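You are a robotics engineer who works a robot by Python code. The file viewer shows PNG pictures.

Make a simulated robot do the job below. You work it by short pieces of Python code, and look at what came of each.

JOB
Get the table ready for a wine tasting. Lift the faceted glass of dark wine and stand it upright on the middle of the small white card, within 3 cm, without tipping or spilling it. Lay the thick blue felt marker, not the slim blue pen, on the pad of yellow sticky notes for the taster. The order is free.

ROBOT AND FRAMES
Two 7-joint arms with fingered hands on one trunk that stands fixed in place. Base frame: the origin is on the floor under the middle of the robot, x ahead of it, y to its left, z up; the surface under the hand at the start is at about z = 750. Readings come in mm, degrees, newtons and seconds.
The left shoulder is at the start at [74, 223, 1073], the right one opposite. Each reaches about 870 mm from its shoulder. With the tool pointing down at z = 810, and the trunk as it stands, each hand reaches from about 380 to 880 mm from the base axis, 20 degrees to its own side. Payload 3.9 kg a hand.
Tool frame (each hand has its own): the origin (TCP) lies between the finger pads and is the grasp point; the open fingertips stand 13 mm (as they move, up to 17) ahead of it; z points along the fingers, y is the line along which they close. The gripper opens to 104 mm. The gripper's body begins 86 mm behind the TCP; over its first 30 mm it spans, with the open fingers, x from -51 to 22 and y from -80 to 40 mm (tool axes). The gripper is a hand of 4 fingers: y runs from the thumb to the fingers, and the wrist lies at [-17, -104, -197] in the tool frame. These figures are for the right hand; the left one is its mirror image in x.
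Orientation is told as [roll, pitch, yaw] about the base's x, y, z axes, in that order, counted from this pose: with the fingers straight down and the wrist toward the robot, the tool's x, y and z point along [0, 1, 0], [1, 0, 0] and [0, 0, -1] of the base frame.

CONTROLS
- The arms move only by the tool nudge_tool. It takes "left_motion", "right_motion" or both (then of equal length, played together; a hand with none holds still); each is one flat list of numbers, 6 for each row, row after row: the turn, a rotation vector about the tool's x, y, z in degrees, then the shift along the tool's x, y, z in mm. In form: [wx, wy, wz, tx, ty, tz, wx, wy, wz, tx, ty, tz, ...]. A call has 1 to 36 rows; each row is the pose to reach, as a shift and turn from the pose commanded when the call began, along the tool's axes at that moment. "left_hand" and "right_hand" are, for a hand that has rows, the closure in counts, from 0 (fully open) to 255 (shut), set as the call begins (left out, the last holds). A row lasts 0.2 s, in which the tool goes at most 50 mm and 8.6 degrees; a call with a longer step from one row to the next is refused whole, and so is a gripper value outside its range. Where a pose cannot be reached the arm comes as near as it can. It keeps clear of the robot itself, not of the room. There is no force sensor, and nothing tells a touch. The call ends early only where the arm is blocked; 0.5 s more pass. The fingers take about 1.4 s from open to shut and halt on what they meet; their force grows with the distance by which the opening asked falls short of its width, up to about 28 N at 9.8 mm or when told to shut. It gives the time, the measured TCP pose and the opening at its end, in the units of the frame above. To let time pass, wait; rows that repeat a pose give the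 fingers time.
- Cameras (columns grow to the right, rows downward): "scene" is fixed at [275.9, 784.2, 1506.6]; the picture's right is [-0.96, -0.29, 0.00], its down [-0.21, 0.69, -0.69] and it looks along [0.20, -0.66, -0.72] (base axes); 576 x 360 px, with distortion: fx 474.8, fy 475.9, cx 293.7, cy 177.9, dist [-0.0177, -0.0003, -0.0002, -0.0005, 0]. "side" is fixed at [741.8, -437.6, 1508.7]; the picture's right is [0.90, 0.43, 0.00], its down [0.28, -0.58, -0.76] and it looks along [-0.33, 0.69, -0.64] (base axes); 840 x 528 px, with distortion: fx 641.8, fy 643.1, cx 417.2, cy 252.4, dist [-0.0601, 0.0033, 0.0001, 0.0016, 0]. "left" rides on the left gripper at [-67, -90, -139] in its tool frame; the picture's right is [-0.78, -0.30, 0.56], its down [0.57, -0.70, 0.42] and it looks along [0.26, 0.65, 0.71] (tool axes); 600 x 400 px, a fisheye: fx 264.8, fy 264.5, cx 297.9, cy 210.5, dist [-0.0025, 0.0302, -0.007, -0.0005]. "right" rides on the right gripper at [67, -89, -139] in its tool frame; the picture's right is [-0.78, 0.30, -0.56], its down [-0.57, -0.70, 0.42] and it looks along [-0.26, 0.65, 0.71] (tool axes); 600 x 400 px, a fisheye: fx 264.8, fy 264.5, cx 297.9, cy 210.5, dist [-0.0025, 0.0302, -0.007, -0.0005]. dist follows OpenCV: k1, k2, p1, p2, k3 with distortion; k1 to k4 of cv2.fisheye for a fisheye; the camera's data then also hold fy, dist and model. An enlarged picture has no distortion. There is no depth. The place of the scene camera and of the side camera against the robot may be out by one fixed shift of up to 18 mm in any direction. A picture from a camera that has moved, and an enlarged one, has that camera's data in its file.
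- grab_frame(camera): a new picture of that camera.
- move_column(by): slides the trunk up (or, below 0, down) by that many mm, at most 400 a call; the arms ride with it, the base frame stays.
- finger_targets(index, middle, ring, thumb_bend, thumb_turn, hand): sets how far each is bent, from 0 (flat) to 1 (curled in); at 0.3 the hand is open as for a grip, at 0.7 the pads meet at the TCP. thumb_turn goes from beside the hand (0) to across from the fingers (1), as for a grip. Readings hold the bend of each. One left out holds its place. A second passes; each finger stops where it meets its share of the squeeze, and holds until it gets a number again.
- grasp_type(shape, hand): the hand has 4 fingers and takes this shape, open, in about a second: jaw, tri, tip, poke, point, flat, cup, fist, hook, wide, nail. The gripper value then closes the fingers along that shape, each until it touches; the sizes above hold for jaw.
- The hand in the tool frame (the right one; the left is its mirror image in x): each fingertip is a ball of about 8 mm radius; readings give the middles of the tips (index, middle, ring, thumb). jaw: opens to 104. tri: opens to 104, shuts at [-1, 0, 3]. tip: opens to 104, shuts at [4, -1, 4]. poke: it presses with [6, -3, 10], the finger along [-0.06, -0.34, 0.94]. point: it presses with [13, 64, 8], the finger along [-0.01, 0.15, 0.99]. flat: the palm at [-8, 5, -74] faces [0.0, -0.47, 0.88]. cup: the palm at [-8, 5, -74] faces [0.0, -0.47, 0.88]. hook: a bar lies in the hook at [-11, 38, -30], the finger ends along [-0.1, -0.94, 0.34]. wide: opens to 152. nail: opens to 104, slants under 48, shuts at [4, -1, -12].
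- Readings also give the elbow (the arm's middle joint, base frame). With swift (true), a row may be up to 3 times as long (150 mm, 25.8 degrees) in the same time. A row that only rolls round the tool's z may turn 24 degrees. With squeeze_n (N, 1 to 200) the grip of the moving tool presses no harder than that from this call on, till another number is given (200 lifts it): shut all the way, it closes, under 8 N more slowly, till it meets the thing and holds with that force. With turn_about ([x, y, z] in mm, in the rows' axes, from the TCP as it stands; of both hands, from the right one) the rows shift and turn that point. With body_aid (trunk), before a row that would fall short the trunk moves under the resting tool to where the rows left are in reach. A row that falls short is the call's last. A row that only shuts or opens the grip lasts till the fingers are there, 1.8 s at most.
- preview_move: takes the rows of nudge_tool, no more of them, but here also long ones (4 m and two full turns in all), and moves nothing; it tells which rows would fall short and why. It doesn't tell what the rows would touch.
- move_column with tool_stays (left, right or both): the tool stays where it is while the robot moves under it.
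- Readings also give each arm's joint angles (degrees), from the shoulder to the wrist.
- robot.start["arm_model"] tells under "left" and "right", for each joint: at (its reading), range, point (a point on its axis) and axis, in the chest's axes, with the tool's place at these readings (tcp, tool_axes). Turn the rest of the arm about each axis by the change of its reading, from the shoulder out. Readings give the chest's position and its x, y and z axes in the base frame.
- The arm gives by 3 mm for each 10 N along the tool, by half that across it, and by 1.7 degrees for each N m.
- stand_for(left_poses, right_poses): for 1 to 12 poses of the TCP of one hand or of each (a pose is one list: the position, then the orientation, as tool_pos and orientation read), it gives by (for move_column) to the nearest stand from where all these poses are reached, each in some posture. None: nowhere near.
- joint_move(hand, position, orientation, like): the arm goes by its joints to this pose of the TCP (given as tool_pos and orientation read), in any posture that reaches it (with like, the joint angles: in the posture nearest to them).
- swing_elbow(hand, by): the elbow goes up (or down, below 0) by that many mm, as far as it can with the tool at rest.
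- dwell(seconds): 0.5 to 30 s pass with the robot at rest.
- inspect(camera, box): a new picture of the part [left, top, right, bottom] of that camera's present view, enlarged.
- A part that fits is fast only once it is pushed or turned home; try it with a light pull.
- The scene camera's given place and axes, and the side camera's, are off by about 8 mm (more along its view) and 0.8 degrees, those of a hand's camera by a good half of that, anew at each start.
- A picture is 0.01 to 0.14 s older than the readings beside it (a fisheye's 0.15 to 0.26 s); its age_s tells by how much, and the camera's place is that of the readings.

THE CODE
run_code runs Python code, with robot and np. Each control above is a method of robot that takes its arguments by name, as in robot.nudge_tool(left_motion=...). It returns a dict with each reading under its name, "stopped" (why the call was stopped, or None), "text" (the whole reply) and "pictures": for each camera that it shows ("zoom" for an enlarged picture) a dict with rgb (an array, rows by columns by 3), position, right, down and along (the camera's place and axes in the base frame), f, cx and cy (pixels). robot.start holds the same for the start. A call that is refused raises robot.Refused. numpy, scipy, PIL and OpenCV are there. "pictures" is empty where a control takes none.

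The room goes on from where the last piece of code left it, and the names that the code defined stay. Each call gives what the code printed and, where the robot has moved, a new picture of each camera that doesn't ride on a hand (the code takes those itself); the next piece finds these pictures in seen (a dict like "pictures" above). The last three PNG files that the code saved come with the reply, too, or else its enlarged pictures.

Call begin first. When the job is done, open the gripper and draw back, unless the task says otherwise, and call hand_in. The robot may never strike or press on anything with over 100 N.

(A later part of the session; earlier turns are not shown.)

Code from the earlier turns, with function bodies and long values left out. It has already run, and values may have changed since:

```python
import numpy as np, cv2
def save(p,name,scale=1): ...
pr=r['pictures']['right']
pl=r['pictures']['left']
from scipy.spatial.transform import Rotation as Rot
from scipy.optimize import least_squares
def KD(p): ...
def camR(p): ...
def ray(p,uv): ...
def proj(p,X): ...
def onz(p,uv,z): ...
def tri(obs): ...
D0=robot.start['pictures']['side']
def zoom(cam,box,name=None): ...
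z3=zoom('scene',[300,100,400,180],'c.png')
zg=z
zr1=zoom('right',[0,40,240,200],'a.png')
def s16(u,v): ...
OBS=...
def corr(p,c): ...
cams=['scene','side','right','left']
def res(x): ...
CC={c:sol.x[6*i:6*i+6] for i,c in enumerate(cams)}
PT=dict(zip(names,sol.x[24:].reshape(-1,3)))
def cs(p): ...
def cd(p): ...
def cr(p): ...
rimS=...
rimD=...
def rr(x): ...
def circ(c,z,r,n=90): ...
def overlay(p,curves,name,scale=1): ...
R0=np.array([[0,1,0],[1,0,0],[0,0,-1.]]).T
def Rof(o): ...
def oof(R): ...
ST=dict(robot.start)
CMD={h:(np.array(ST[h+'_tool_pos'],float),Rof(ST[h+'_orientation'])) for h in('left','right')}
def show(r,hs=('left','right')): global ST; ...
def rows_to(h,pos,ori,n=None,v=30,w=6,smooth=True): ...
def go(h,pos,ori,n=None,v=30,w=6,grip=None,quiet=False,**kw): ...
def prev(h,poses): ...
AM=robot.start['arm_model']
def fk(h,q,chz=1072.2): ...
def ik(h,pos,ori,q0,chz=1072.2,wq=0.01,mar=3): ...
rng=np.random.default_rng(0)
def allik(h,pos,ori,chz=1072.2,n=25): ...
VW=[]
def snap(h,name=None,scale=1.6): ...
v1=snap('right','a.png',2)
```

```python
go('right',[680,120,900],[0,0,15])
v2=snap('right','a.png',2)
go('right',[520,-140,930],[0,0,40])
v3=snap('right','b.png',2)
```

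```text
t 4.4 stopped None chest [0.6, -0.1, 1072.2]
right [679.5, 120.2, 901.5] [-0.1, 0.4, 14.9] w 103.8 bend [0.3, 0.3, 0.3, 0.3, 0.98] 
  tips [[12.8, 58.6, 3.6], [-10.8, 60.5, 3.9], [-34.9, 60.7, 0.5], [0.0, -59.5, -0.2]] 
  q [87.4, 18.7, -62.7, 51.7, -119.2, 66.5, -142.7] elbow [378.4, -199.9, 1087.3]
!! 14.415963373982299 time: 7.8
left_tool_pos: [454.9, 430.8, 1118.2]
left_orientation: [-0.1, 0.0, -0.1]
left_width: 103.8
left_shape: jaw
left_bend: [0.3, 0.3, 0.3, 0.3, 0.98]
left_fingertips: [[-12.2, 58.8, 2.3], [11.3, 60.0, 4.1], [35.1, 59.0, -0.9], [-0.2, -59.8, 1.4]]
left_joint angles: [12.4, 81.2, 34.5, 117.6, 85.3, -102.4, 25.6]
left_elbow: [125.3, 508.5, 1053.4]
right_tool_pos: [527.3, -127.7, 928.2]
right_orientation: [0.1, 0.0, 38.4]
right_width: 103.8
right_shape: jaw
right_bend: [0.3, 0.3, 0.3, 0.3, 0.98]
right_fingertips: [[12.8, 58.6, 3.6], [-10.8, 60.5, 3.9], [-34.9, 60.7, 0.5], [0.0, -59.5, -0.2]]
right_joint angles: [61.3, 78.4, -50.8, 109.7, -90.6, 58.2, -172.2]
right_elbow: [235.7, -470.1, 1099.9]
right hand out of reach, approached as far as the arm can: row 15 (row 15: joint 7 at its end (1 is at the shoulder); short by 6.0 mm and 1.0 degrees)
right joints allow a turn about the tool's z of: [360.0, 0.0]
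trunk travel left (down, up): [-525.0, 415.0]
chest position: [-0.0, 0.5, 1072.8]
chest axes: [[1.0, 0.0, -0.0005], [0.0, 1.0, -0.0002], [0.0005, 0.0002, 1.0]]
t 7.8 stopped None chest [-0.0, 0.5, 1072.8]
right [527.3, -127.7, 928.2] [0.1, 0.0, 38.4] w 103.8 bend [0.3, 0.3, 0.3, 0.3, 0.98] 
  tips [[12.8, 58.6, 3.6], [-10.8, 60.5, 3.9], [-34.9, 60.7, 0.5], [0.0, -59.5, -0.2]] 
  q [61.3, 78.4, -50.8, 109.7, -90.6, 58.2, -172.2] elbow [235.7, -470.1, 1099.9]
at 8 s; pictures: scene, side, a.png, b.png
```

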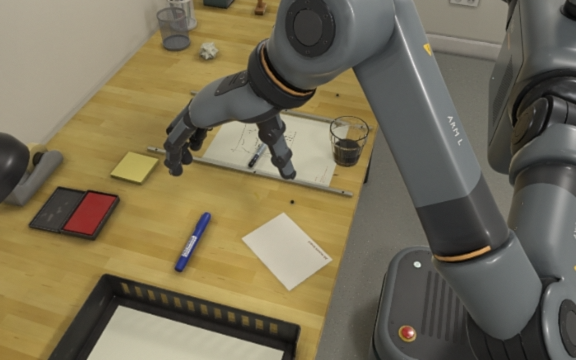

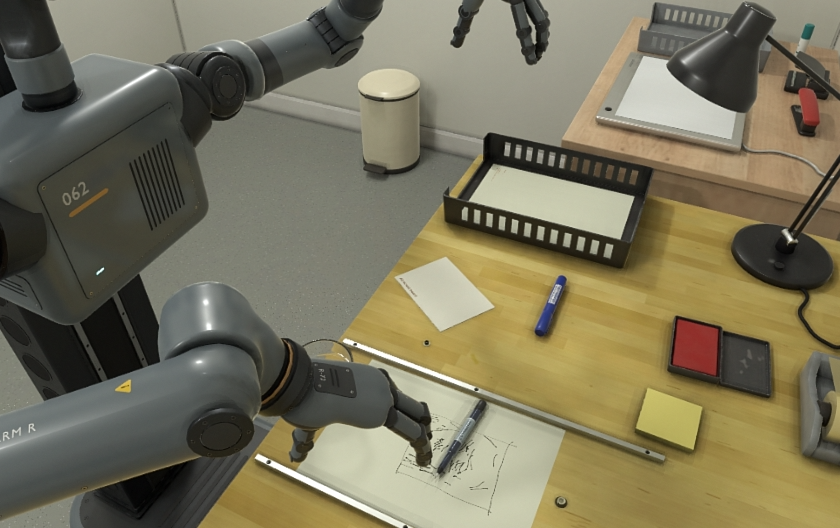

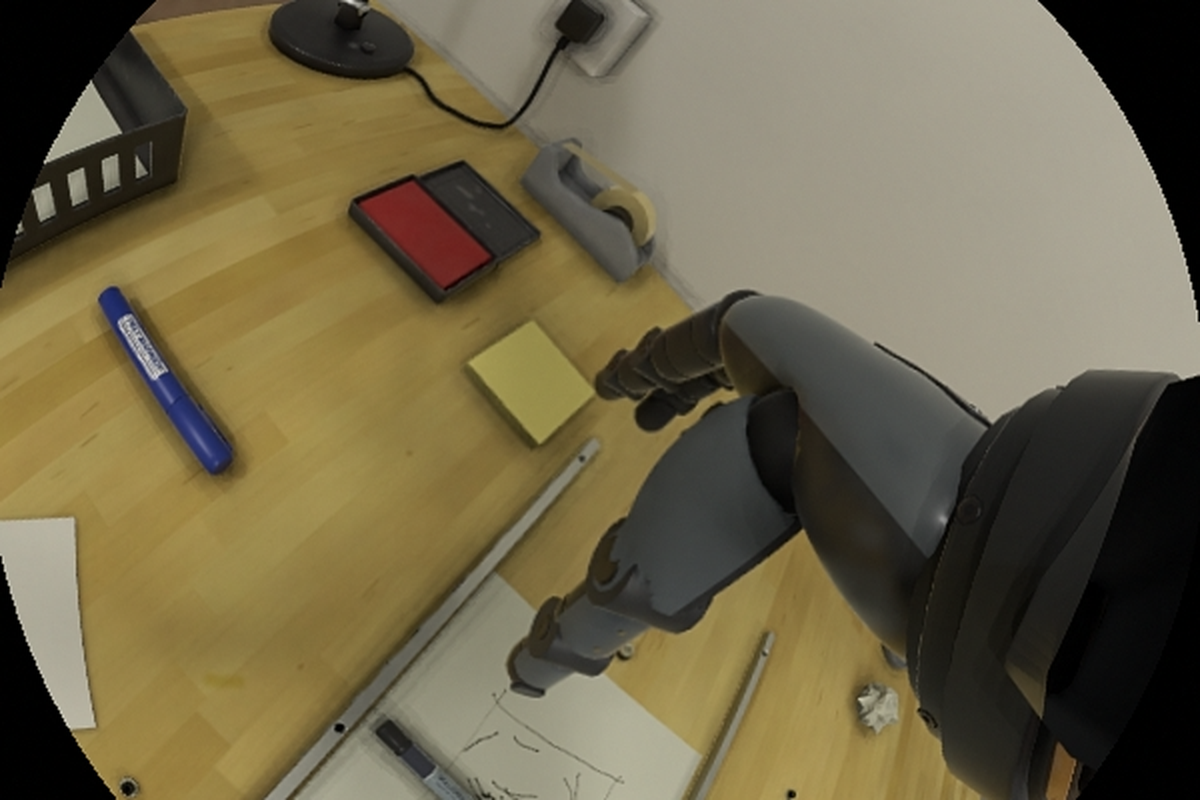

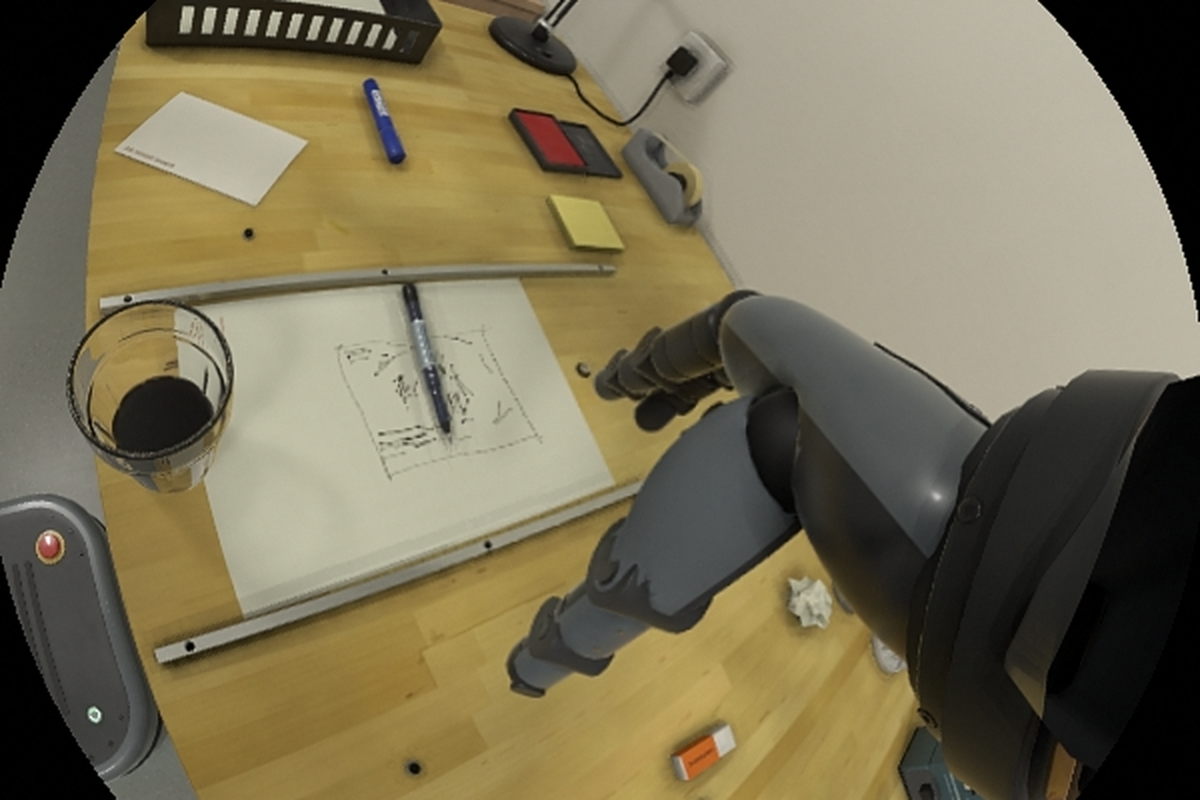

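```python
def sync(h,r=None):
    r=r or ST; CMD[h]=(np.array(r[h+'_tool_pos'],float),Rof(r[h+'_orientation']))
sync('right')
def s2(u,v): return ((u+.5)/2-.5,(v+.5)/2-.5)
for p,h in((pr,'right'),(zr1,'right'),(pl,'left')):
    p['hand']=h;p['R']=Rof(robot.start[h+'_orientation']);p['tcp']=np.array(robot.start[h+'_tool_pos'])
D1=seen['side']
def add(p,c,d,f=s2):
    for k,uv in d.items(): OBS.setdefault(k,[]).append((c,p,f(*uv)))
add(v1,'right',dict(cA=(231,475),cB=(45,433),cC=(95,310),cD=(261,350),scr=(236,520),h2=(145,653),h3=(396,527),h1=(609,420),n_mp=(540,337),n_pp=(590,322),n_mm=(580,400),m_cap=(366,342),m_end=(314,235),h5=(560,777),scr2=(726,740)))
add(v2,'right',dict(cA=(95,727),cD=(75,517),scr=(128,787),h3=(340,728),h1=(583,458),n_mp=(468,361),n_pp=(534,320),n_mm=(539,443),m_cap=(217,459),m_end=(111,298),h4=(765,651),scr2=(791,794)))
add(v3,'right',dict(cA=(255,206),cB=(115,151),cC=(182,92),cD=(308,141),scr=(249,233),h2=(127,299),h3=(385,272),h1=(601,268),n_mp=(548,195),n_pp=(600,201),n_mm=(574,245),n_pm=(624,248),m_cap=(396,155),m_end=(370,86),h5=(488,545),h6=(190,646)))
add(pr,'right',dict(h3=(152,375),h5=(346,508),h4=(438,331)),s16)
add(D1,'side',dict(h3=(477,389),h6=(269,461),scr=(427,343),cA=(441,331),cB=(395,277)),lambda u,v:(u,v))
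def corrh(p,c):
    q=dict(p); R=p['R']@Rot.from_rotvec(np.radians(c[3:6])).as_matrix()@p['R'].T
    q['position']=np.array(p['position'])+p['R']@c[:3]
    for a in('right','down','along'): q[a]=R@p[a]
    return q
def cor(cam,p,C=None):
    C=C or CC
    return corrh(p,C[cam]) if cam in('left','right') else corr(p,C[cam])
def bundle():
    global CC,PT
    names=[n for n in OBS if len(OBS[n])>1]
    hv=[]
    for n in names:
        for c,p,uv in OBS[n]:
            if c in('left','right') and tuple(p['position']) not in hv: hv.append(tuple(p['position']))
    nv=len(hv)
    def res(x):
        C={c:x[6*i:6*i+6] for i,c in enumerate(cams)}; V=x[24:24+6*nv].reshape(-1,6); P=x[24+6*nv:].reshape(-1,3); r=[]
        grp={}
        for n,X in zip(names,P):
            for c,p,uv in OBS[n]: grp.setdefault(id(p),(c,p,[],[]));grp[id(p)][2].append(X);grp[id(p)][3].append(uv)
        for c,p,X,uv in grp.values():
            q=cor(c,p,C)
            if c in('left','right'): q=corr(q,V[hv.index(tuple(p['position']))])
            r+=list(((proj(q,np.array(X))-np.array(uv))/(0.6 if p['f']<1000 else 1.5)).ravel())
        for c in cams:
            s=(10,0.6) if c in('scene','side') else (3,0.35)
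            r+=list(C[c][:3]/s[0])+list(C[c][3:]/s[1])
        r+=list((V[:,:3]/0.6).ravel())+list((V[:,3:]/0.12).ravel())
        D=dict(zip(names,P))
        r+=[(D[k][2]-D['cA'][2])/0.3 for k in('cB','cC','cD')]+[(D[k][2]-D['n_pm'][2])/0.3 for k in('n_mm','n_mp','n_pp')]+[(D[k][2]-D['h1'][2])/0.5 for k in('h2','h3','h4','h5','h6')]
        r+=[(np.linalg.norm(D[a]-D[b])-L)/0.5 for a,b,L in[('cA','cB',148),('cB','cC',105),('cC','cD',148),('cD','cA',105)]]
        return np.array(r)
    x0=np.r_[np.zeros(24+6*nv),np.concatenate([tri([(p,uv) for c,p,uv in OBS[n]])[0] for n in names])]
    sol=least_squares(res,x0,loss='soft_l1',f_scale=2); print('cost',sol.cost,len(sol.fun),np.abs(sol.fun).max())
    sd=np.sqrt(np.diag(np.linalg.inv(sol.jac.T@sol.jac)))
    CC={c:sol.x[6*i:6*i+6] for i,c in enumerate(cams)}
    for c in CC: print(c,[round(float(a),2) for a in CC[c]])
    PT=dict(zip(names,sol.x[24+6*nv:].reshape(-1,3)))
    for (k,v),s in zip(PT.items(),sd[24+6*nv:].reshape(-1,3)): print(k,v,s)
bundle()
rim3=[s2(*a) for a in[(70,385),(85,338),(120,309),(160,301),(200,316),(224,345),(231,380),(220,420),(190,446),(145,456),(105,448),(78,420)]]
def rr(x):
    r=[]
    for p,pts in((cor('scene',z3),rimS),(cor('side',zg),rimD),(cor('right',v3),rim3)):
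        X=onz(p,pts,x[2]); r+=list(np.hypot(X[:,0]-x[0],X[:,1]-x[1])-x[3])
    return r
s=least_squares(rr,[400,0,840,40]); print(s.x,np.array(s.fun)); G=s.x
```

```text
cost 69.20983641629768 265 4.259049655737272
scene [1.38, 5.14, -7.45, 0.29, 0.29, -0.01]
side [0.17, -1.17, -16.25, -0.12, 0.21, -0.06]
right [2.73, -12.78, -4.16, 0.01, -0.26, 0.27]
left [3.4, -3.68, 1.7, 0.25, 0.47, -0.29]
n_pm [866.1 140.4 755. ] [2.4 2.1 3.1]
n_mm [789.9 142.5 755. ] [2.2 2.  3.1]
n_mp [792.2 218.  755. ] [2.3 2.  3.1]
n_pp [868.  216.3 755.1] [2.4 2.1 3.1]
cA [475.3 200.6 746.4] [2.1 2.  3. ]
cB [352.8 283.2 746.4] [2.2 2.1 3. ]
cC [411.6 370.2 746.4] [2.3 2.1 3. ]
cD [534.3 287.5 746.4] [2.2 2.  3. ]
h1 [811.5 112.7 753. ] [2.2 2.  3. ]
h2 [370.  115.5 753. ] [2.1 2.1 3. ]
scr [466.4 169.3 747.4] [2.1 2.  3. ]
nut [726.6   2.8 745.7] [2.1 2.  3.3]
m_cap [618.8 261.4 753.9] [2.2 2.  3.1]
m_end [615.7 390.4 756.1] [2.4 2.2 3.1]
h3 [569.2 114.7 753. ] [2.  1.9 3. ]
h5 [ 567.  -112.3  753. ] [2.  1.9 3. ]
scr2 [ 723.3 -218.1  748.3] [3.4 4.2 5. ]
h4 [ 813.6 -116.9  753. ] [2.6 2.5 3. ]
h6 [ 368.4 -109.5  753. ] [2. 2. 3.]
[387.3   6.4 834.9  41.1] [ 1.  -1.1 -0.8  0.1  0.2 -0.4 -0.3  0.4 -0.3 -0.5 -0.2  1.3  0.6  1.1
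  1.4  0.7 -0.1 -0.7 -1.5 -0.6  0.2 -0.2 -0.3 -0.1  0.3 -0.1 -1.3 -0.2
  0.7  1.  -0.4 -0.6  0.2  2.   1.  -0.9 -0.5 -1.1]
at 8 s; pictures: none, as the robot has not moved
```

```python
def tipsW(h,r=None):
    r=r or ST; return np.array(r[h+'_tool_pos'])+np.array(r[h+'_fingertips'])@Rof(r[h+'_orientation']).T
def ball(p,c,r=8,n=30):
    d=c-p['position']; d/=np.linalg.norm(d); a=np.cross(d,[0,0,1]); a/=np.linalg.norm(a); b=np.cross(d,a)
    t=np.linspace(0,2*np.pi,n)[:,None]; return c+r*(np.cos(t)*a+np.sin(t)*b)
def hz(h,box):
    z=zoom(h,box); z['hand']=h; z['R']=Rof(ST[h+'_orientation']); z['tcp']=np.array(ST[h+'_tool_pos']); return z
def zoomat(cam,X,half,asp=1.0):
    p=robot.grab_frame(camera=cam)['pictures'][cam]
    u,v=proj(p,X); box=[u-half*asp,v-half,u+half*asp,v+half]
    H,W=p['rgb'].shape[:2]; box=[max(0,box[0]),max(0,box[1]),min(W,box[2]),min(H,box[3])]
    return hz(cam,box) if cam in('left','right') else zoom(cam,box)
zt=hz('right',[220,150,380,370]); T=tipsW('right')
q=cor('right',zt)
overlay(q,[np.vstack([ball(q,t) for t in T])],'a.png',1.6)
overlay(zt,[np.vstack([ball(zt,t) for t in T])],'b.png',1.6)
zs=zoomat('side',T.mean(0)*.66+T[3]*.34,55,1.6); q=cor('side',zs)
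overlay(q,[np.vstack([ball(q,t) for t in T])],'c.png',1.3)
```

```text
at 8 s; pictures: a.png, b.png, c.png
```

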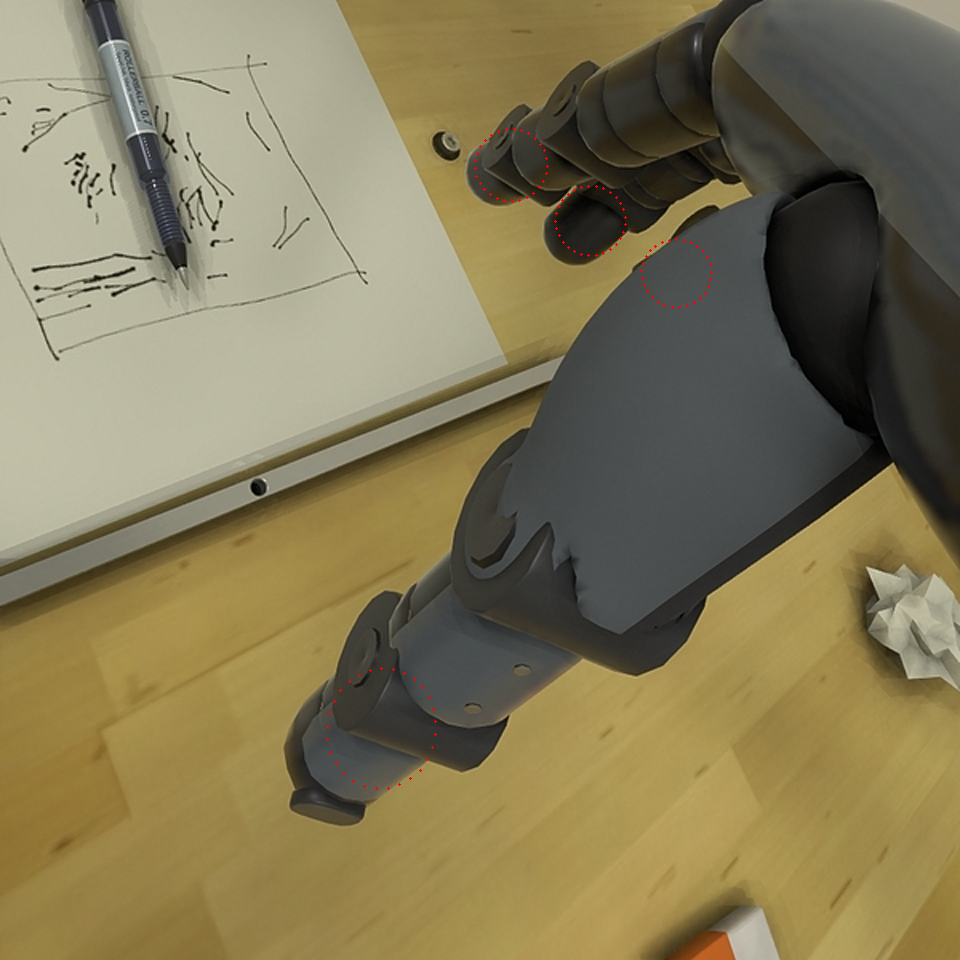

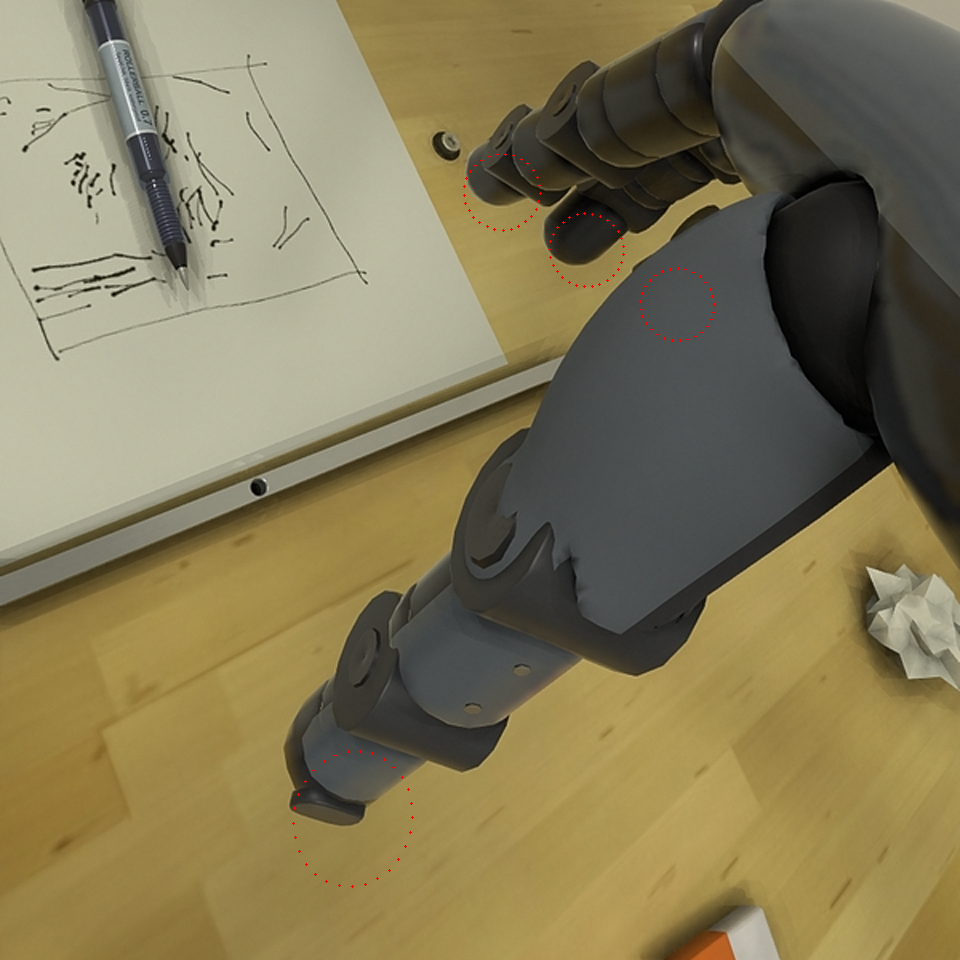

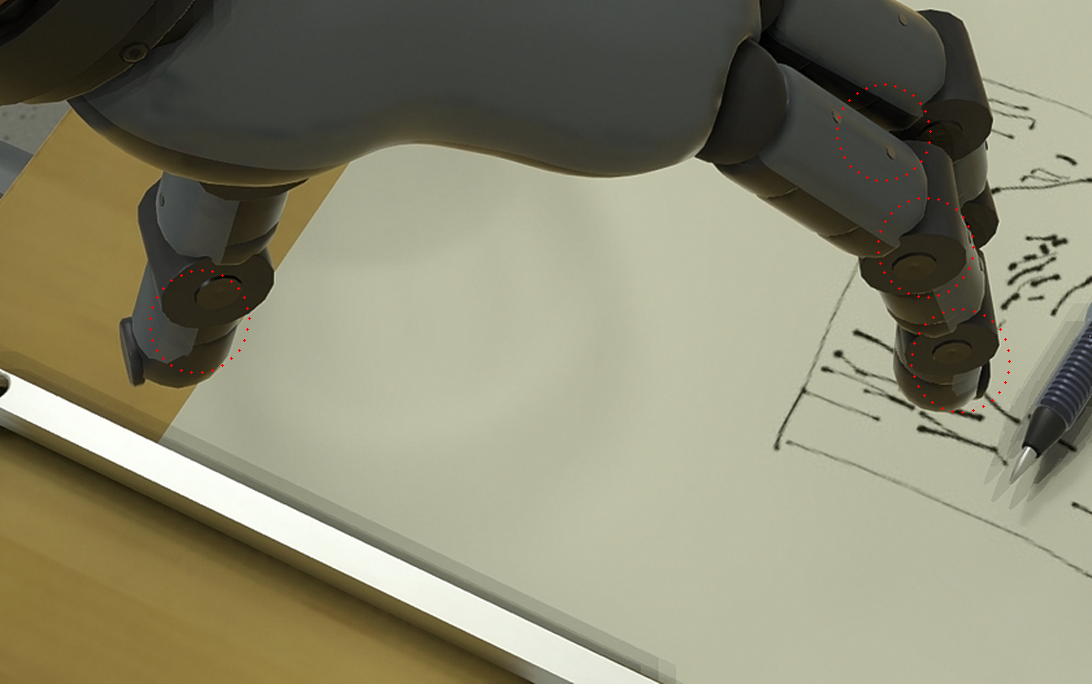

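```python
def sc(k): return lambda u,v:((u+.5)/k-.5,(v+.5)/k-.5)
FIX=[('right',zt,T[0],s16(503,170),4),('right',zt,T[1],s16(582,228),4),('right',zt,T[3],s16(338,755),7),('side',zs,T[3],sc(1.3)(183,341),5),('side',zs,T[2],sc(1.3)(940,367),5)]
go('right',[540,-250,1050],[0,0,10])
prev('left',[([560,360,1000],[0,0,0]),([620,325,900],[0,0,0]),([620,325,757],[0,0,0])])
r=robot.grasp_type(shape='tri',hand='left'); show(r,('left',))
go('left',[620,325,880],[0,0,0])
v4=snap('left','a.png',2)
```

```text
t 10.2 stopped None chest [-0.2, 0.3, 1072.8]
right [541.6, -249.7, 1051.9] [-0.3, 0.0, 10.2] w 103.8 bend [0.3, 0.3, 0.3, 0.3, 0.98] 
  tips [[12.8, 58.6, 3.6], [-10.8, 60.5, 3.9], [-34.9, 60.7, 0.5], [0.0, -59.5, -0.2]] 
  q [68.1, 93.0, -43.5, 104.2, -86.9, 72.8, -157.9] elbow [181.3, -484.3, 1155.4]
every row is in reach
left fingertips at the last pose, as now bent (base frame): [[679.0, 314.0, 755.0], [680.0, 337.0, 754.0], [680.0, 361.0, 758.0], [560.0, 326.0, 757.0]]
t 11.1 stopped None chest [-0.3, 0.3, 1072.8]
left [454.5, 430.6, 1118.7] [0.0, 0.0, -0.1] w 103.9 bend [0.3, 0.3, 0.92, 0.3, 0.98] 
  tips [[-12.2, 58.8, 2.3], [11.3, 60.0, 4.1], [29.6, -8.0, -47.7], [-0.2, -59.8, 1.4]] 
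  q [12.4, 81.3, 34.4, 117.5, 85.4, -102.4, 25.7] elbow [125.3, 508.5, 1053.4]
t 15.0 stopped None chest [-0.3, 0.3, 1072.8]
left [620.0, 326.0, 881.1] [0.0, 0.0, -0.2] w 103.8 bend [0.3, 0.3, 0.95, 0.3, 0.98] 
  tips [[-12.2, 58.8, 2.3], [11.3, 60.0, 4.1], [29.7, -6.9, -54.0], [-0.2, -59.8, 1.4]] 
  q [29.2, 66.1, -22.0, 110.0, 52.3, -73.2, 37.4] elbow [199.2, 472.5, 985.1]
at 15 s; pictures: scene, side, a.png
```

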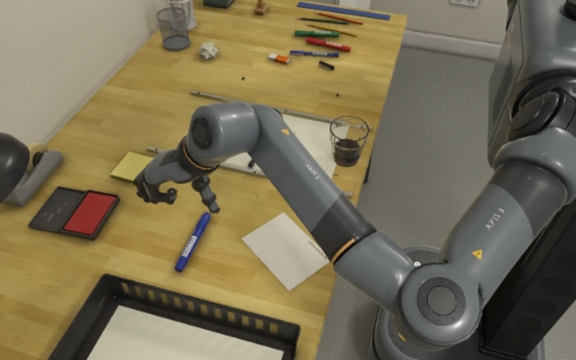

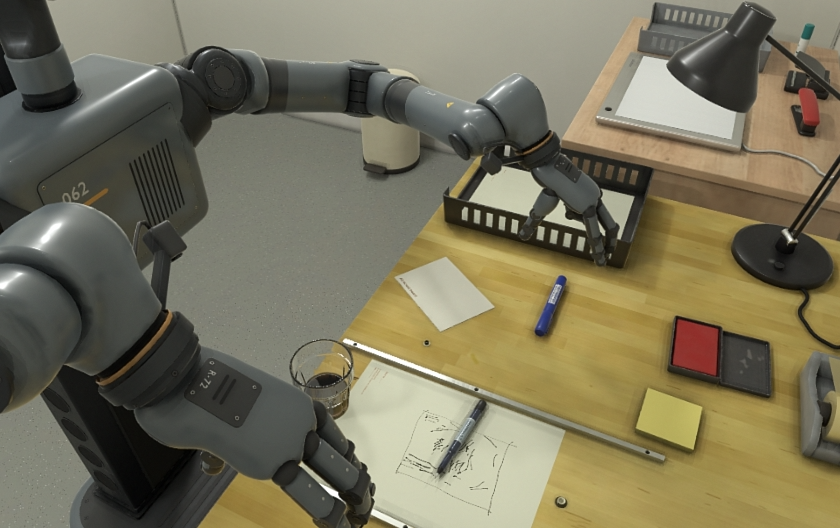

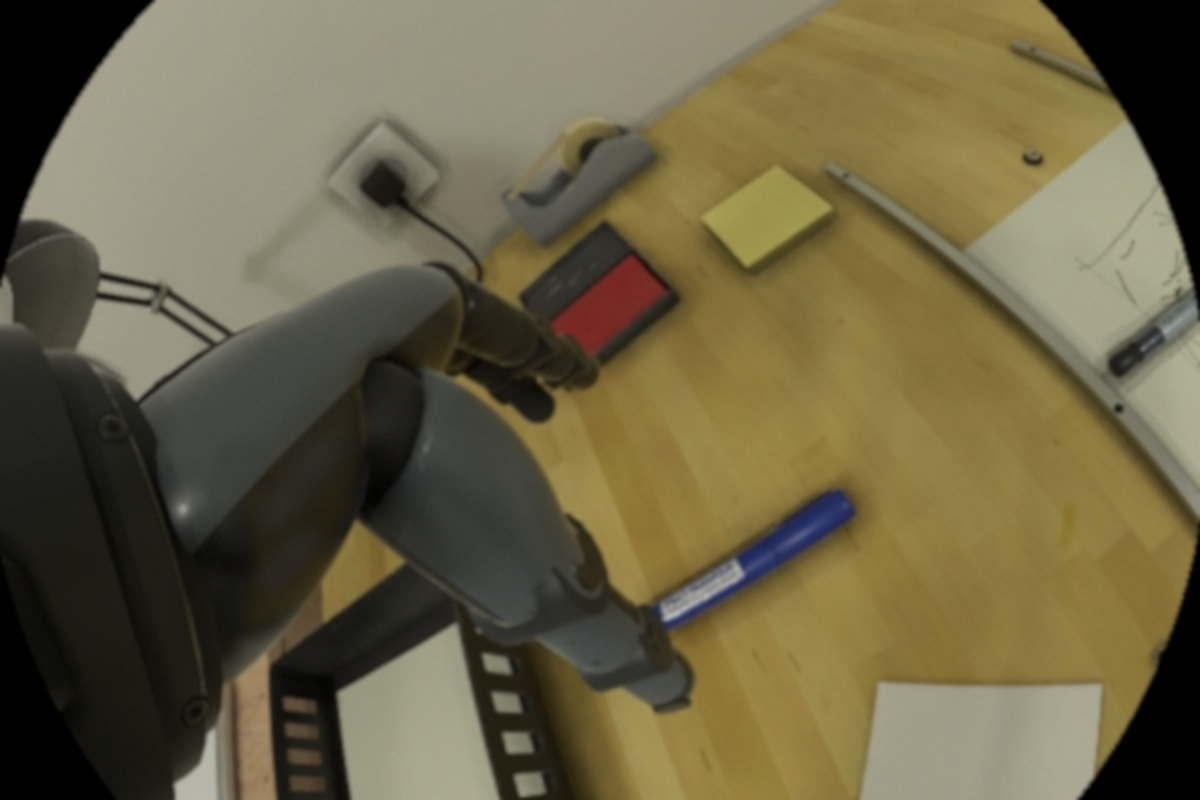

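```python
add(v4,'left',dict(cD=(879,682),cA=(1102,684),h3=(1119,408),h1=(845,175),h4=(1032,48),nut=(1032,157),n_pp=(701,217),n_pm=(777,166),n_mm=(833,208),n_mp=(749,264),m_cap=(836,507)))
go('left',[620,325,800],[0,0,0])
def grip(h,g,n=1,**kw):
    r=robot.nudge_tool(**{h+'_motion':[0.]*6*n,h+'_hand':int(g)},**kw); show(r,(h,)); return r
for g in(255,210,170,140):
    r=grip('left',g)
T=tipsW('left')
zs=zoomat('side',np.array([620,325,780]),45,1.6); q=cor('side',zs)
overlay(q,[np.vstack([ball(q,t) for t in T[[0,1,3]]])],'a.png',1.3)
zc=zoomat('scene',np.array([620,325,780]),40,1.6); q=cor('scene',zc)
overlay(q,[np.vstack([ball(q,t) for t in T[[0,1,3]]])],'b.png',1.8)
zl=zoomat('left',T[[0,3]].mean(0),70); q=cor('left',zl)
overlay(q,[np.vstack([ball(q,t) for t in T[[0,1,3]]])],'c.png',1.6)
```

```text
t 16.4 stopped None chest [-0.3, 0.3, 1072.8]
left [621.8, 328.2, 801.3] [0.0, 0.1, -0.1] w 103.8 bend [0.3, 0.3, 0.95, 0.3, 0.98] 
  tips [[-12.2, 58.8, 2.3], [11.3, 60.0, 4.1], [29.7, -6.9, -54.0], [-0.2, -59.8, 1.4]] 
  q [23.6, 62.0, -26.3, 106.5, 44.5, -65.0, 37.7] elbow [186.6, 461.1, 957.0]
t 20.5 stopped None chest [-0.2, 0.3, 1072.8]
left [622.0, 328.2, 801.7] [0.0, 0.0, -0.1] w 0.0 bend [0.7, 0.71, 0.95, 0.7, 1.0] 
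  tips [[-7.4, 4.1, 4.2], [10.4, 1.7, 4.0], [29.7, -6.9, -54.0], [-0.4, -6.0, 2.7]] 
  q [23.6, 62.1, -26.3, 106.6, 44.5, -65.0, 37.7] elbow [186.6, 461.1, 957.0]
t 21.5 stopped None chest [-0.2, 0.3, 1072.8]
left [621.9, 328.2, 801.7] [0.0, 0.0, -0.1] w 18.6 bend [0.63, 0.63, 0.95, 0.62, 1.0] 
  tips [[-8.1, 16.7, 3.6], [11.7, 17.2, 4.1], [29.7, -6.9, -54.0], [0.7, -17.5, 2.9]] 
  q [23.6, 62.1, -26.3, 106.6, 44.5, -65.0, 37.7] elbow [186.6, 461.1, 957.0]
t 22.3 stopped None chest [-0.2, 0.3, 1072.8]
left [622.0, 328.2, 801.7] [0.0, 0.0, -0.1] w 34.2 bend [0.57, 0.57, 0.95, 0.57, 1.0] 
  tips [[-8.8, 24.5, 3.9], [11.3, 24.9, 3.3], [29.7, -6.9, -54.0], [0.1, -26.0, 3.5]] 
  q [23.6, 62.1, -26.3, 106.6, 44.5, -65.0, 37.7] elbow [186.6, 461.1, 957.0]
t 23.1 stopped None chest [-0.2, 0.3, 1072.8]
left [622.0, 328.2, 801.7] [0.0, 0.0, -0.1] w 45.6 bend [0.52, 0.52, 0.95, 0.52, 1.0] 
  tips [[-9.8, 31.3, 4.1], [10.3, 30.6, 3.7], [29.7, -6.9, -54.0], [-0.1, -31.8, 3.7]] 
  q [23.6, 62.1, -26.3, 106.6, 44.5, -65.0, 37.7] elbow [186.6, 461.1, 957.0]
at 23 s; pictures: scene, side, a.png, b.png, c.png
```

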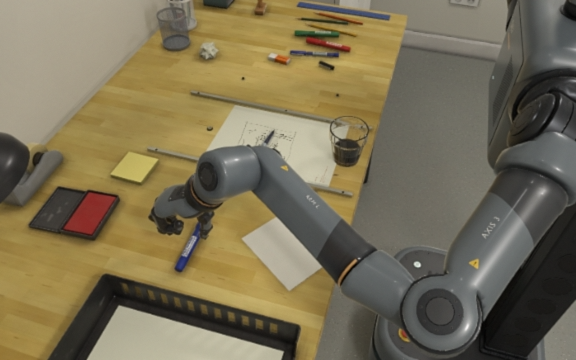

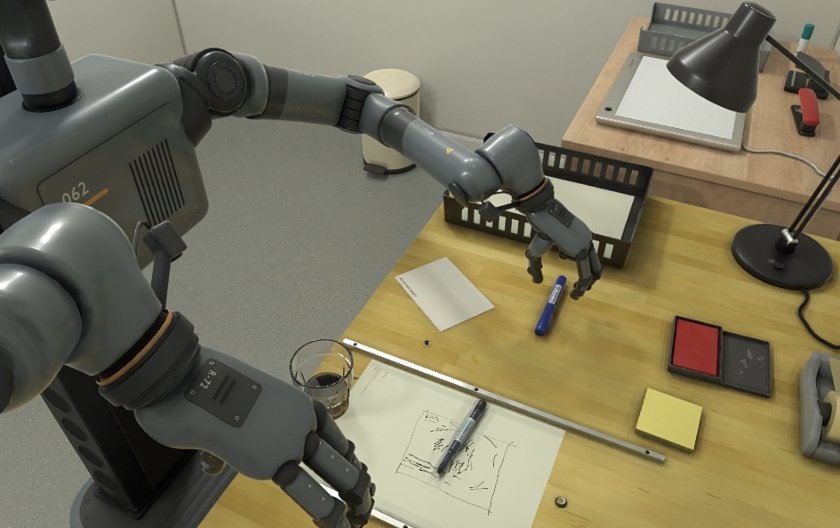

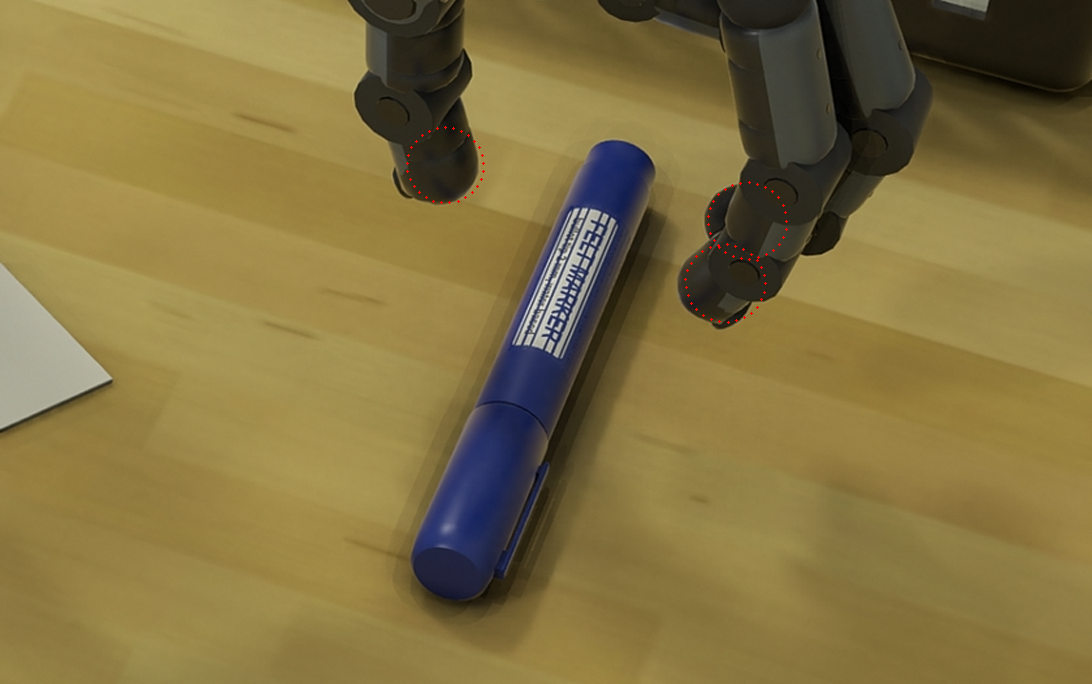

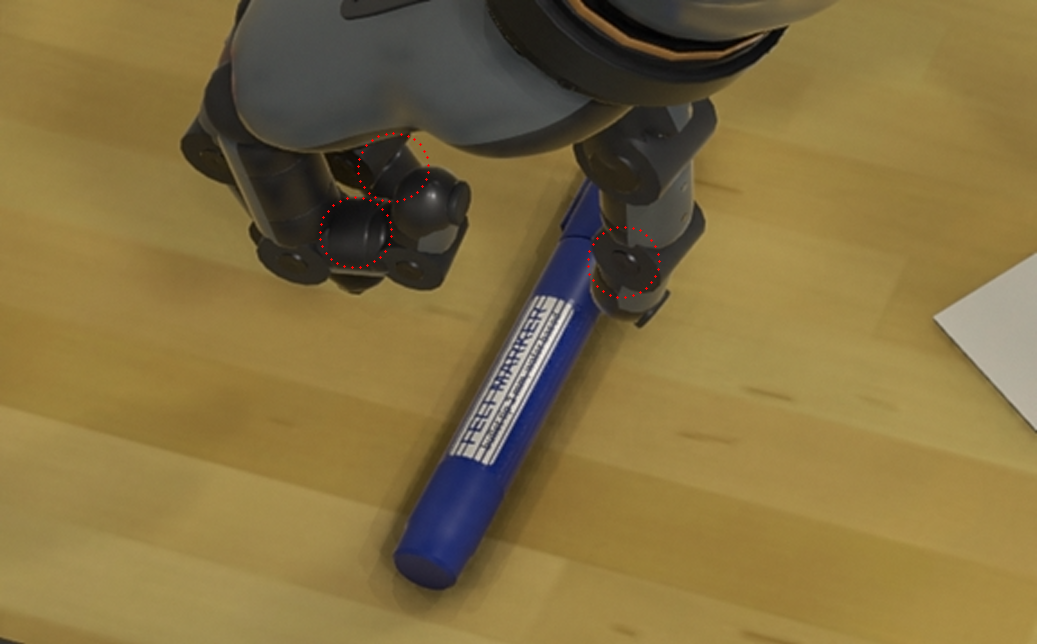

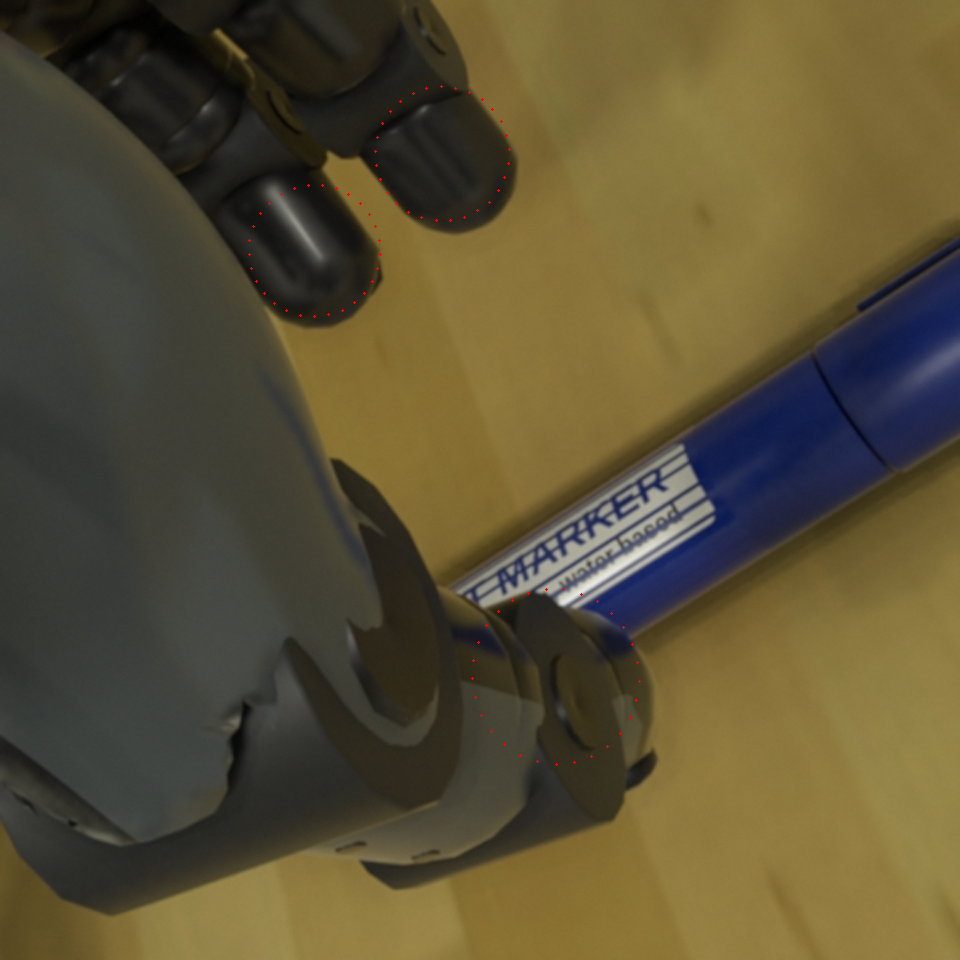

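```python
FIX+=[('side',zs,T[3],sc(1.3)(440,166),3),('side',zs,T[0],sc(1.3)(716,286),3),('side',zs,T[1],sc(1.3)(740,217),3),
('scene',zc,T[3],sc(1.8)(627,285),3),('scene',zc,T[2],sc(1.8)(425,199),3),
('left',zl,T[0],s16(453,168),4),('left',zl,T[1],s16(317,260),4),('left',zl,T[3],s16(572,693),6)]
add(zs,'side',dict(l1=(513,344),l2=(568,208),cD=(112,380),mc=(449,572)),sc(1.3))
add(zc,'scene',dict(l1=(572,305),l2=(487,464),cD=(934,318),me=(426,569)),sc(1.8))
add(zl,'left',dict(l1=(716,522)),s16)
def bundle():
    global CC,PT
    names=[n for n in OBS if len(OBS[n])>1]
    hv=[]
    for n in names:
        for c,p,uv in OBS[n]:
            if c in('left','right') and tuple(p['position']) not in hv: hv.append(tuple(p['position']))
    nv=len(hv)
    def res(x):
        C={c:x[6*i:6*i+6] for i,c in enumerate(cams)}; V=x[24:24+6*nv].reshape(-1,6); P=x[24+6*nv:].reshape(-1,3); r=[]
        grp={}
        for n,X in zip(names,P):
            for c,p,uv in OBS[n]: grp.setdefault(id(p),(c,p,[],[]));grp[id(p)][2].append(X);grp[id(p)][3].append(uv)
        for c,p,X,uv in grp.values():
            q=cor(c,p,C)
            if c in('left','right'): q=corr(q,V[hv.index(tuple(p['position']))])
            r+=list(((proj(q,np.array(X))-np.array(uv))/(0.6 if (p['f']<1000 and 'model' in p) else 1.5)).ravel())
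        for c,p,X,uv,s in FIX: r+=list((proj(cor(c,p,C),X)-uv)/s)
        for c in cams:
            s=(10,0.6) if c in('scene','side') else (4,0.35)
            r+=list(C[c][:3]/s[0])+list(C[c][3:]/s[1])
        r+=list((V[:,:3]/1.5).ravel())+list((V[:,3:]/0.25).ravel())
        D=dict(zip(names,P))
        r+=[(D[k][2]-D['cA'][2])/0.3 for k in('cB','cC','cD')]+[(D[k][2]-D['n_pm'][2])/0.3 for k in('n_mm','n_mp','n_pp')]+[(D[k][2]-D['h1'][2])/0.5 for k in('h2','h3','h4','h5','h6')]
        r+=[(np.linalg.norm(D[a]-D[b])-L)/0.5 for a,b,L in[('cA','cB',148),('cB','cC',105),('cC','cD',148),('cD','cA',105)]]
        return np.array(r)
    x0=np.r_[np.zeros(24+6*nv),np.concatenate([tri([(p,uv) for c,p,uv in OBS[n]])[0] for n in names])]
    sol=least_squares(res,x0,loss='soft_l1',f_scale=2); print('cost',sol.cost,len(sol.fun),np.abs(sol.fun).max())
    sd=np.sqrt(np.diag(np.linalg.inv(sol.jac.T@sol.jac)))
    CC={c:sol.x[6*i:6*i+6] for i,c in enumerate(cams)}
    for c in CC: print(c,[round(float(a),2) for a in CC[c]])
    print(sol.x[24:24+6*nv].reshape(-1,6))
    PT=dict(zip(names,sol.x[24+6*nv:].reshape(-1,3)))
    for (k,v),s in zip(PT.items(),sd[24+6*nv:].reshape(-1,3)): print(k,v,s)
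    for c,p,X,uv,s in FIX: print(c,proj(cor(c,p),X)-uv)
bundle()
s=least_squares(rr,[400,0,840,40]); print(s.x); G=s.x
zm=PT['cA'][2]-1.5+9.5
print(onz(cor('side',zs),sc(1.3)(449,572),zm),onz(cor('scene',zc),sc(1.8)(426,569),zm))
for a,b in[((476,405),(548,435)),((588,160),(655,180))]:
    A,B=onz(cor('side',zs),[sc(1.3)(*a),sc(1.3)(*b)],zm); print(A,B,(A+B)/2,np.linalg.norm(A-B))
```

```text
cost 64.23646961003658 339 3.5198147509202045
scene [2.96, 0.39, -7.71, 0.27, 0.2, 0.05]
side [3.8, 3.39, -13.04, -0.39, 0.32, -0.01]
right [0.83, -9.59, -6.59, 0.17, -0.23, 0.2]
left [5.55, -0.85, 2.99, 0.06, -0.01, -0.31]
[[ 0.8  1.2 -0.7  0.  -0.  -0.2]
 [-0.8 -0.   0.3  0.   0.1  0. ]
 [-1.  -1.1  0.8 -0.  -0.1  0.1]
 [-0.4 -0.2 -2.8 -0.1  0.1  0.1]
 [ 0.  -1.5  1.1 -0.  -0.  -0.3]
 [-0.2 -0.2  0.7 -0.1  0.   0.2]
 [ 0.7 -0.2  0.3 -0.  -0.1 -0. ]]
n_pm [866.8 138.9 758.9] [1.  1.1 1. ]
n_mm [791.  141.  758.9] [0.8 0.9 1. ]
n_mp [793.2 215.8 759. ] [0.8 0.9 1. ]
n_pp [869.  214.2 759. ] [1. 1. 1.]
cA [477.8 198.5 750.2] [0.6 0.8 0.8]
cB [355.4 281.1 750.2] [0.7 1.1 0.9]
cC [414.1 368.  750.2] [0.7 1.  0.9]
cD [536.5 285.3 750.2] [0.5 0.7 0.8]
h1 [812.7 111.5 757.2] [0.9 0.9 1. ]
h2 [372.9 114.1 757.1] [0.9 1.1 1. ]
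scr [468.9 167.5 751.4] [0.7 0.9 1.1]
nut [728.3   1.7 750.8] [1.  1.  1.3]
m_cap [620.5 260.2 757.3] [0.6 0.8 1.1]
m_end [618.5 386.8 758.5] [0.7 1.  1.1]
h3 [571.4 113.  757.2] [0.7 0.8 1. ]
h5 [ 569.2 -113.   757.2] [1.2 1.1 1.1]
scr2 [ 725.8 -219.5  751.6] [3.  4.2 4.3]
h4 [ 813.8 -116.9  757.1] [1.8 1.8 1.1]
h6 [ 371.3 -110.   757.2] [1.3 1.2 1.1]
l1 [614.4 317.1 765.1] [0.5 0.8 0.9]
l2 [613.3 363.7 764.9] [0.6 0.8 0.9]
right [-4.1  2. ]
right [-3.3  0.6]
right [12.  -7.6]
side [ 0.8 -6.4]
side [2.7 2.8]
side [-2.5  0.4]
side [ 0.5 -1.2]
side [-0.9  3.5]
scene [ 0.3 -2. ]
scene [-0. -1.]
left [-1.8 -2.7]
left [1.6 0.7]
left [-3.6  3.2]
[390.2   6.  838.8  40.9]
[620.5 254.5 758.2] [617.6 389.9 758.2]
[611.4 303.1 758.2] [627.8 301.  758.2] [619.6 302.1 758.2] 16.51882426179768
[611.5 388.2 758.2] [626.9 388.  758.2] [619.2 388.1 758.2] 15.409679672689885
at 23 s; pictures: none, as the robot has not moved
```

```python
def mv(h,pos,ori,**kw):
    sync(h); return go(h,pos,ori,**kw)
mv('left',[619.5,321,778],[0,0,1],v=10)
mv('left',[619.5,321,767],[0,0,1],v=5)
def look(X,half=35,tips=True,h='left'):
    out=[]
    for cam,nm,k in(('side','a.png',1.2),('scene','b.png',1.6)):
        z=zoomat(cam,np.array(X,float),half,1.6); q=cor(cam,z); out.append(q)
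        overlay(q,[np.vstack([ball(q,t,n=12) for t in tipsW(h)])] if tips else [],nm,k)
    return out
look([620,321,765]); 
zl=zoomat('left',tipsW('left')[[0,3]].mean(0),70); save(zl,'c.png',1.4)
```

```text
t 24.4 stopped None chest [-0.2, 0.3, 1072.8]
left [617.3, 320.1, 776.8] [0.0, 0.0, 1.3] w 45.3 bend [0.52, 0.52, 0.95, 0.52, 1.0] 
  tips [[-9.8, 31.3, 4.1], [10.3, 30.6, 3.7], [29.7, -6.9, -54.0], [-0.1, -31.8, 3.7]] 
  q [22.2, 59.9, -28.3, 106.2, 40.1, -63.9, 40.5] elbow [186.3, 459.0, 945.6]
t 25.4 stopped None chest [0.3, -0.3, 1073.7]
left [618.6, 320.7, 765.7] [0.0, 0.0, 1.3] w 45.3 bend [0.52, 0.52, 0.95, 0.52, 1.0] 
  tips [[-9.8, 31.3, 4.1], [10.3, 30.6, 3.7], [29.7, -6.9, -54.0], [-0.1, -31.8, 3.7]] 
  q [22.6, 60.0, -30.0, 105.1, 39.7, -62.2, 41.1] elbow [186.9, 460.7, 938.0]
at 25 s; pictures: scene, side, a.png, b.png, c.png
```

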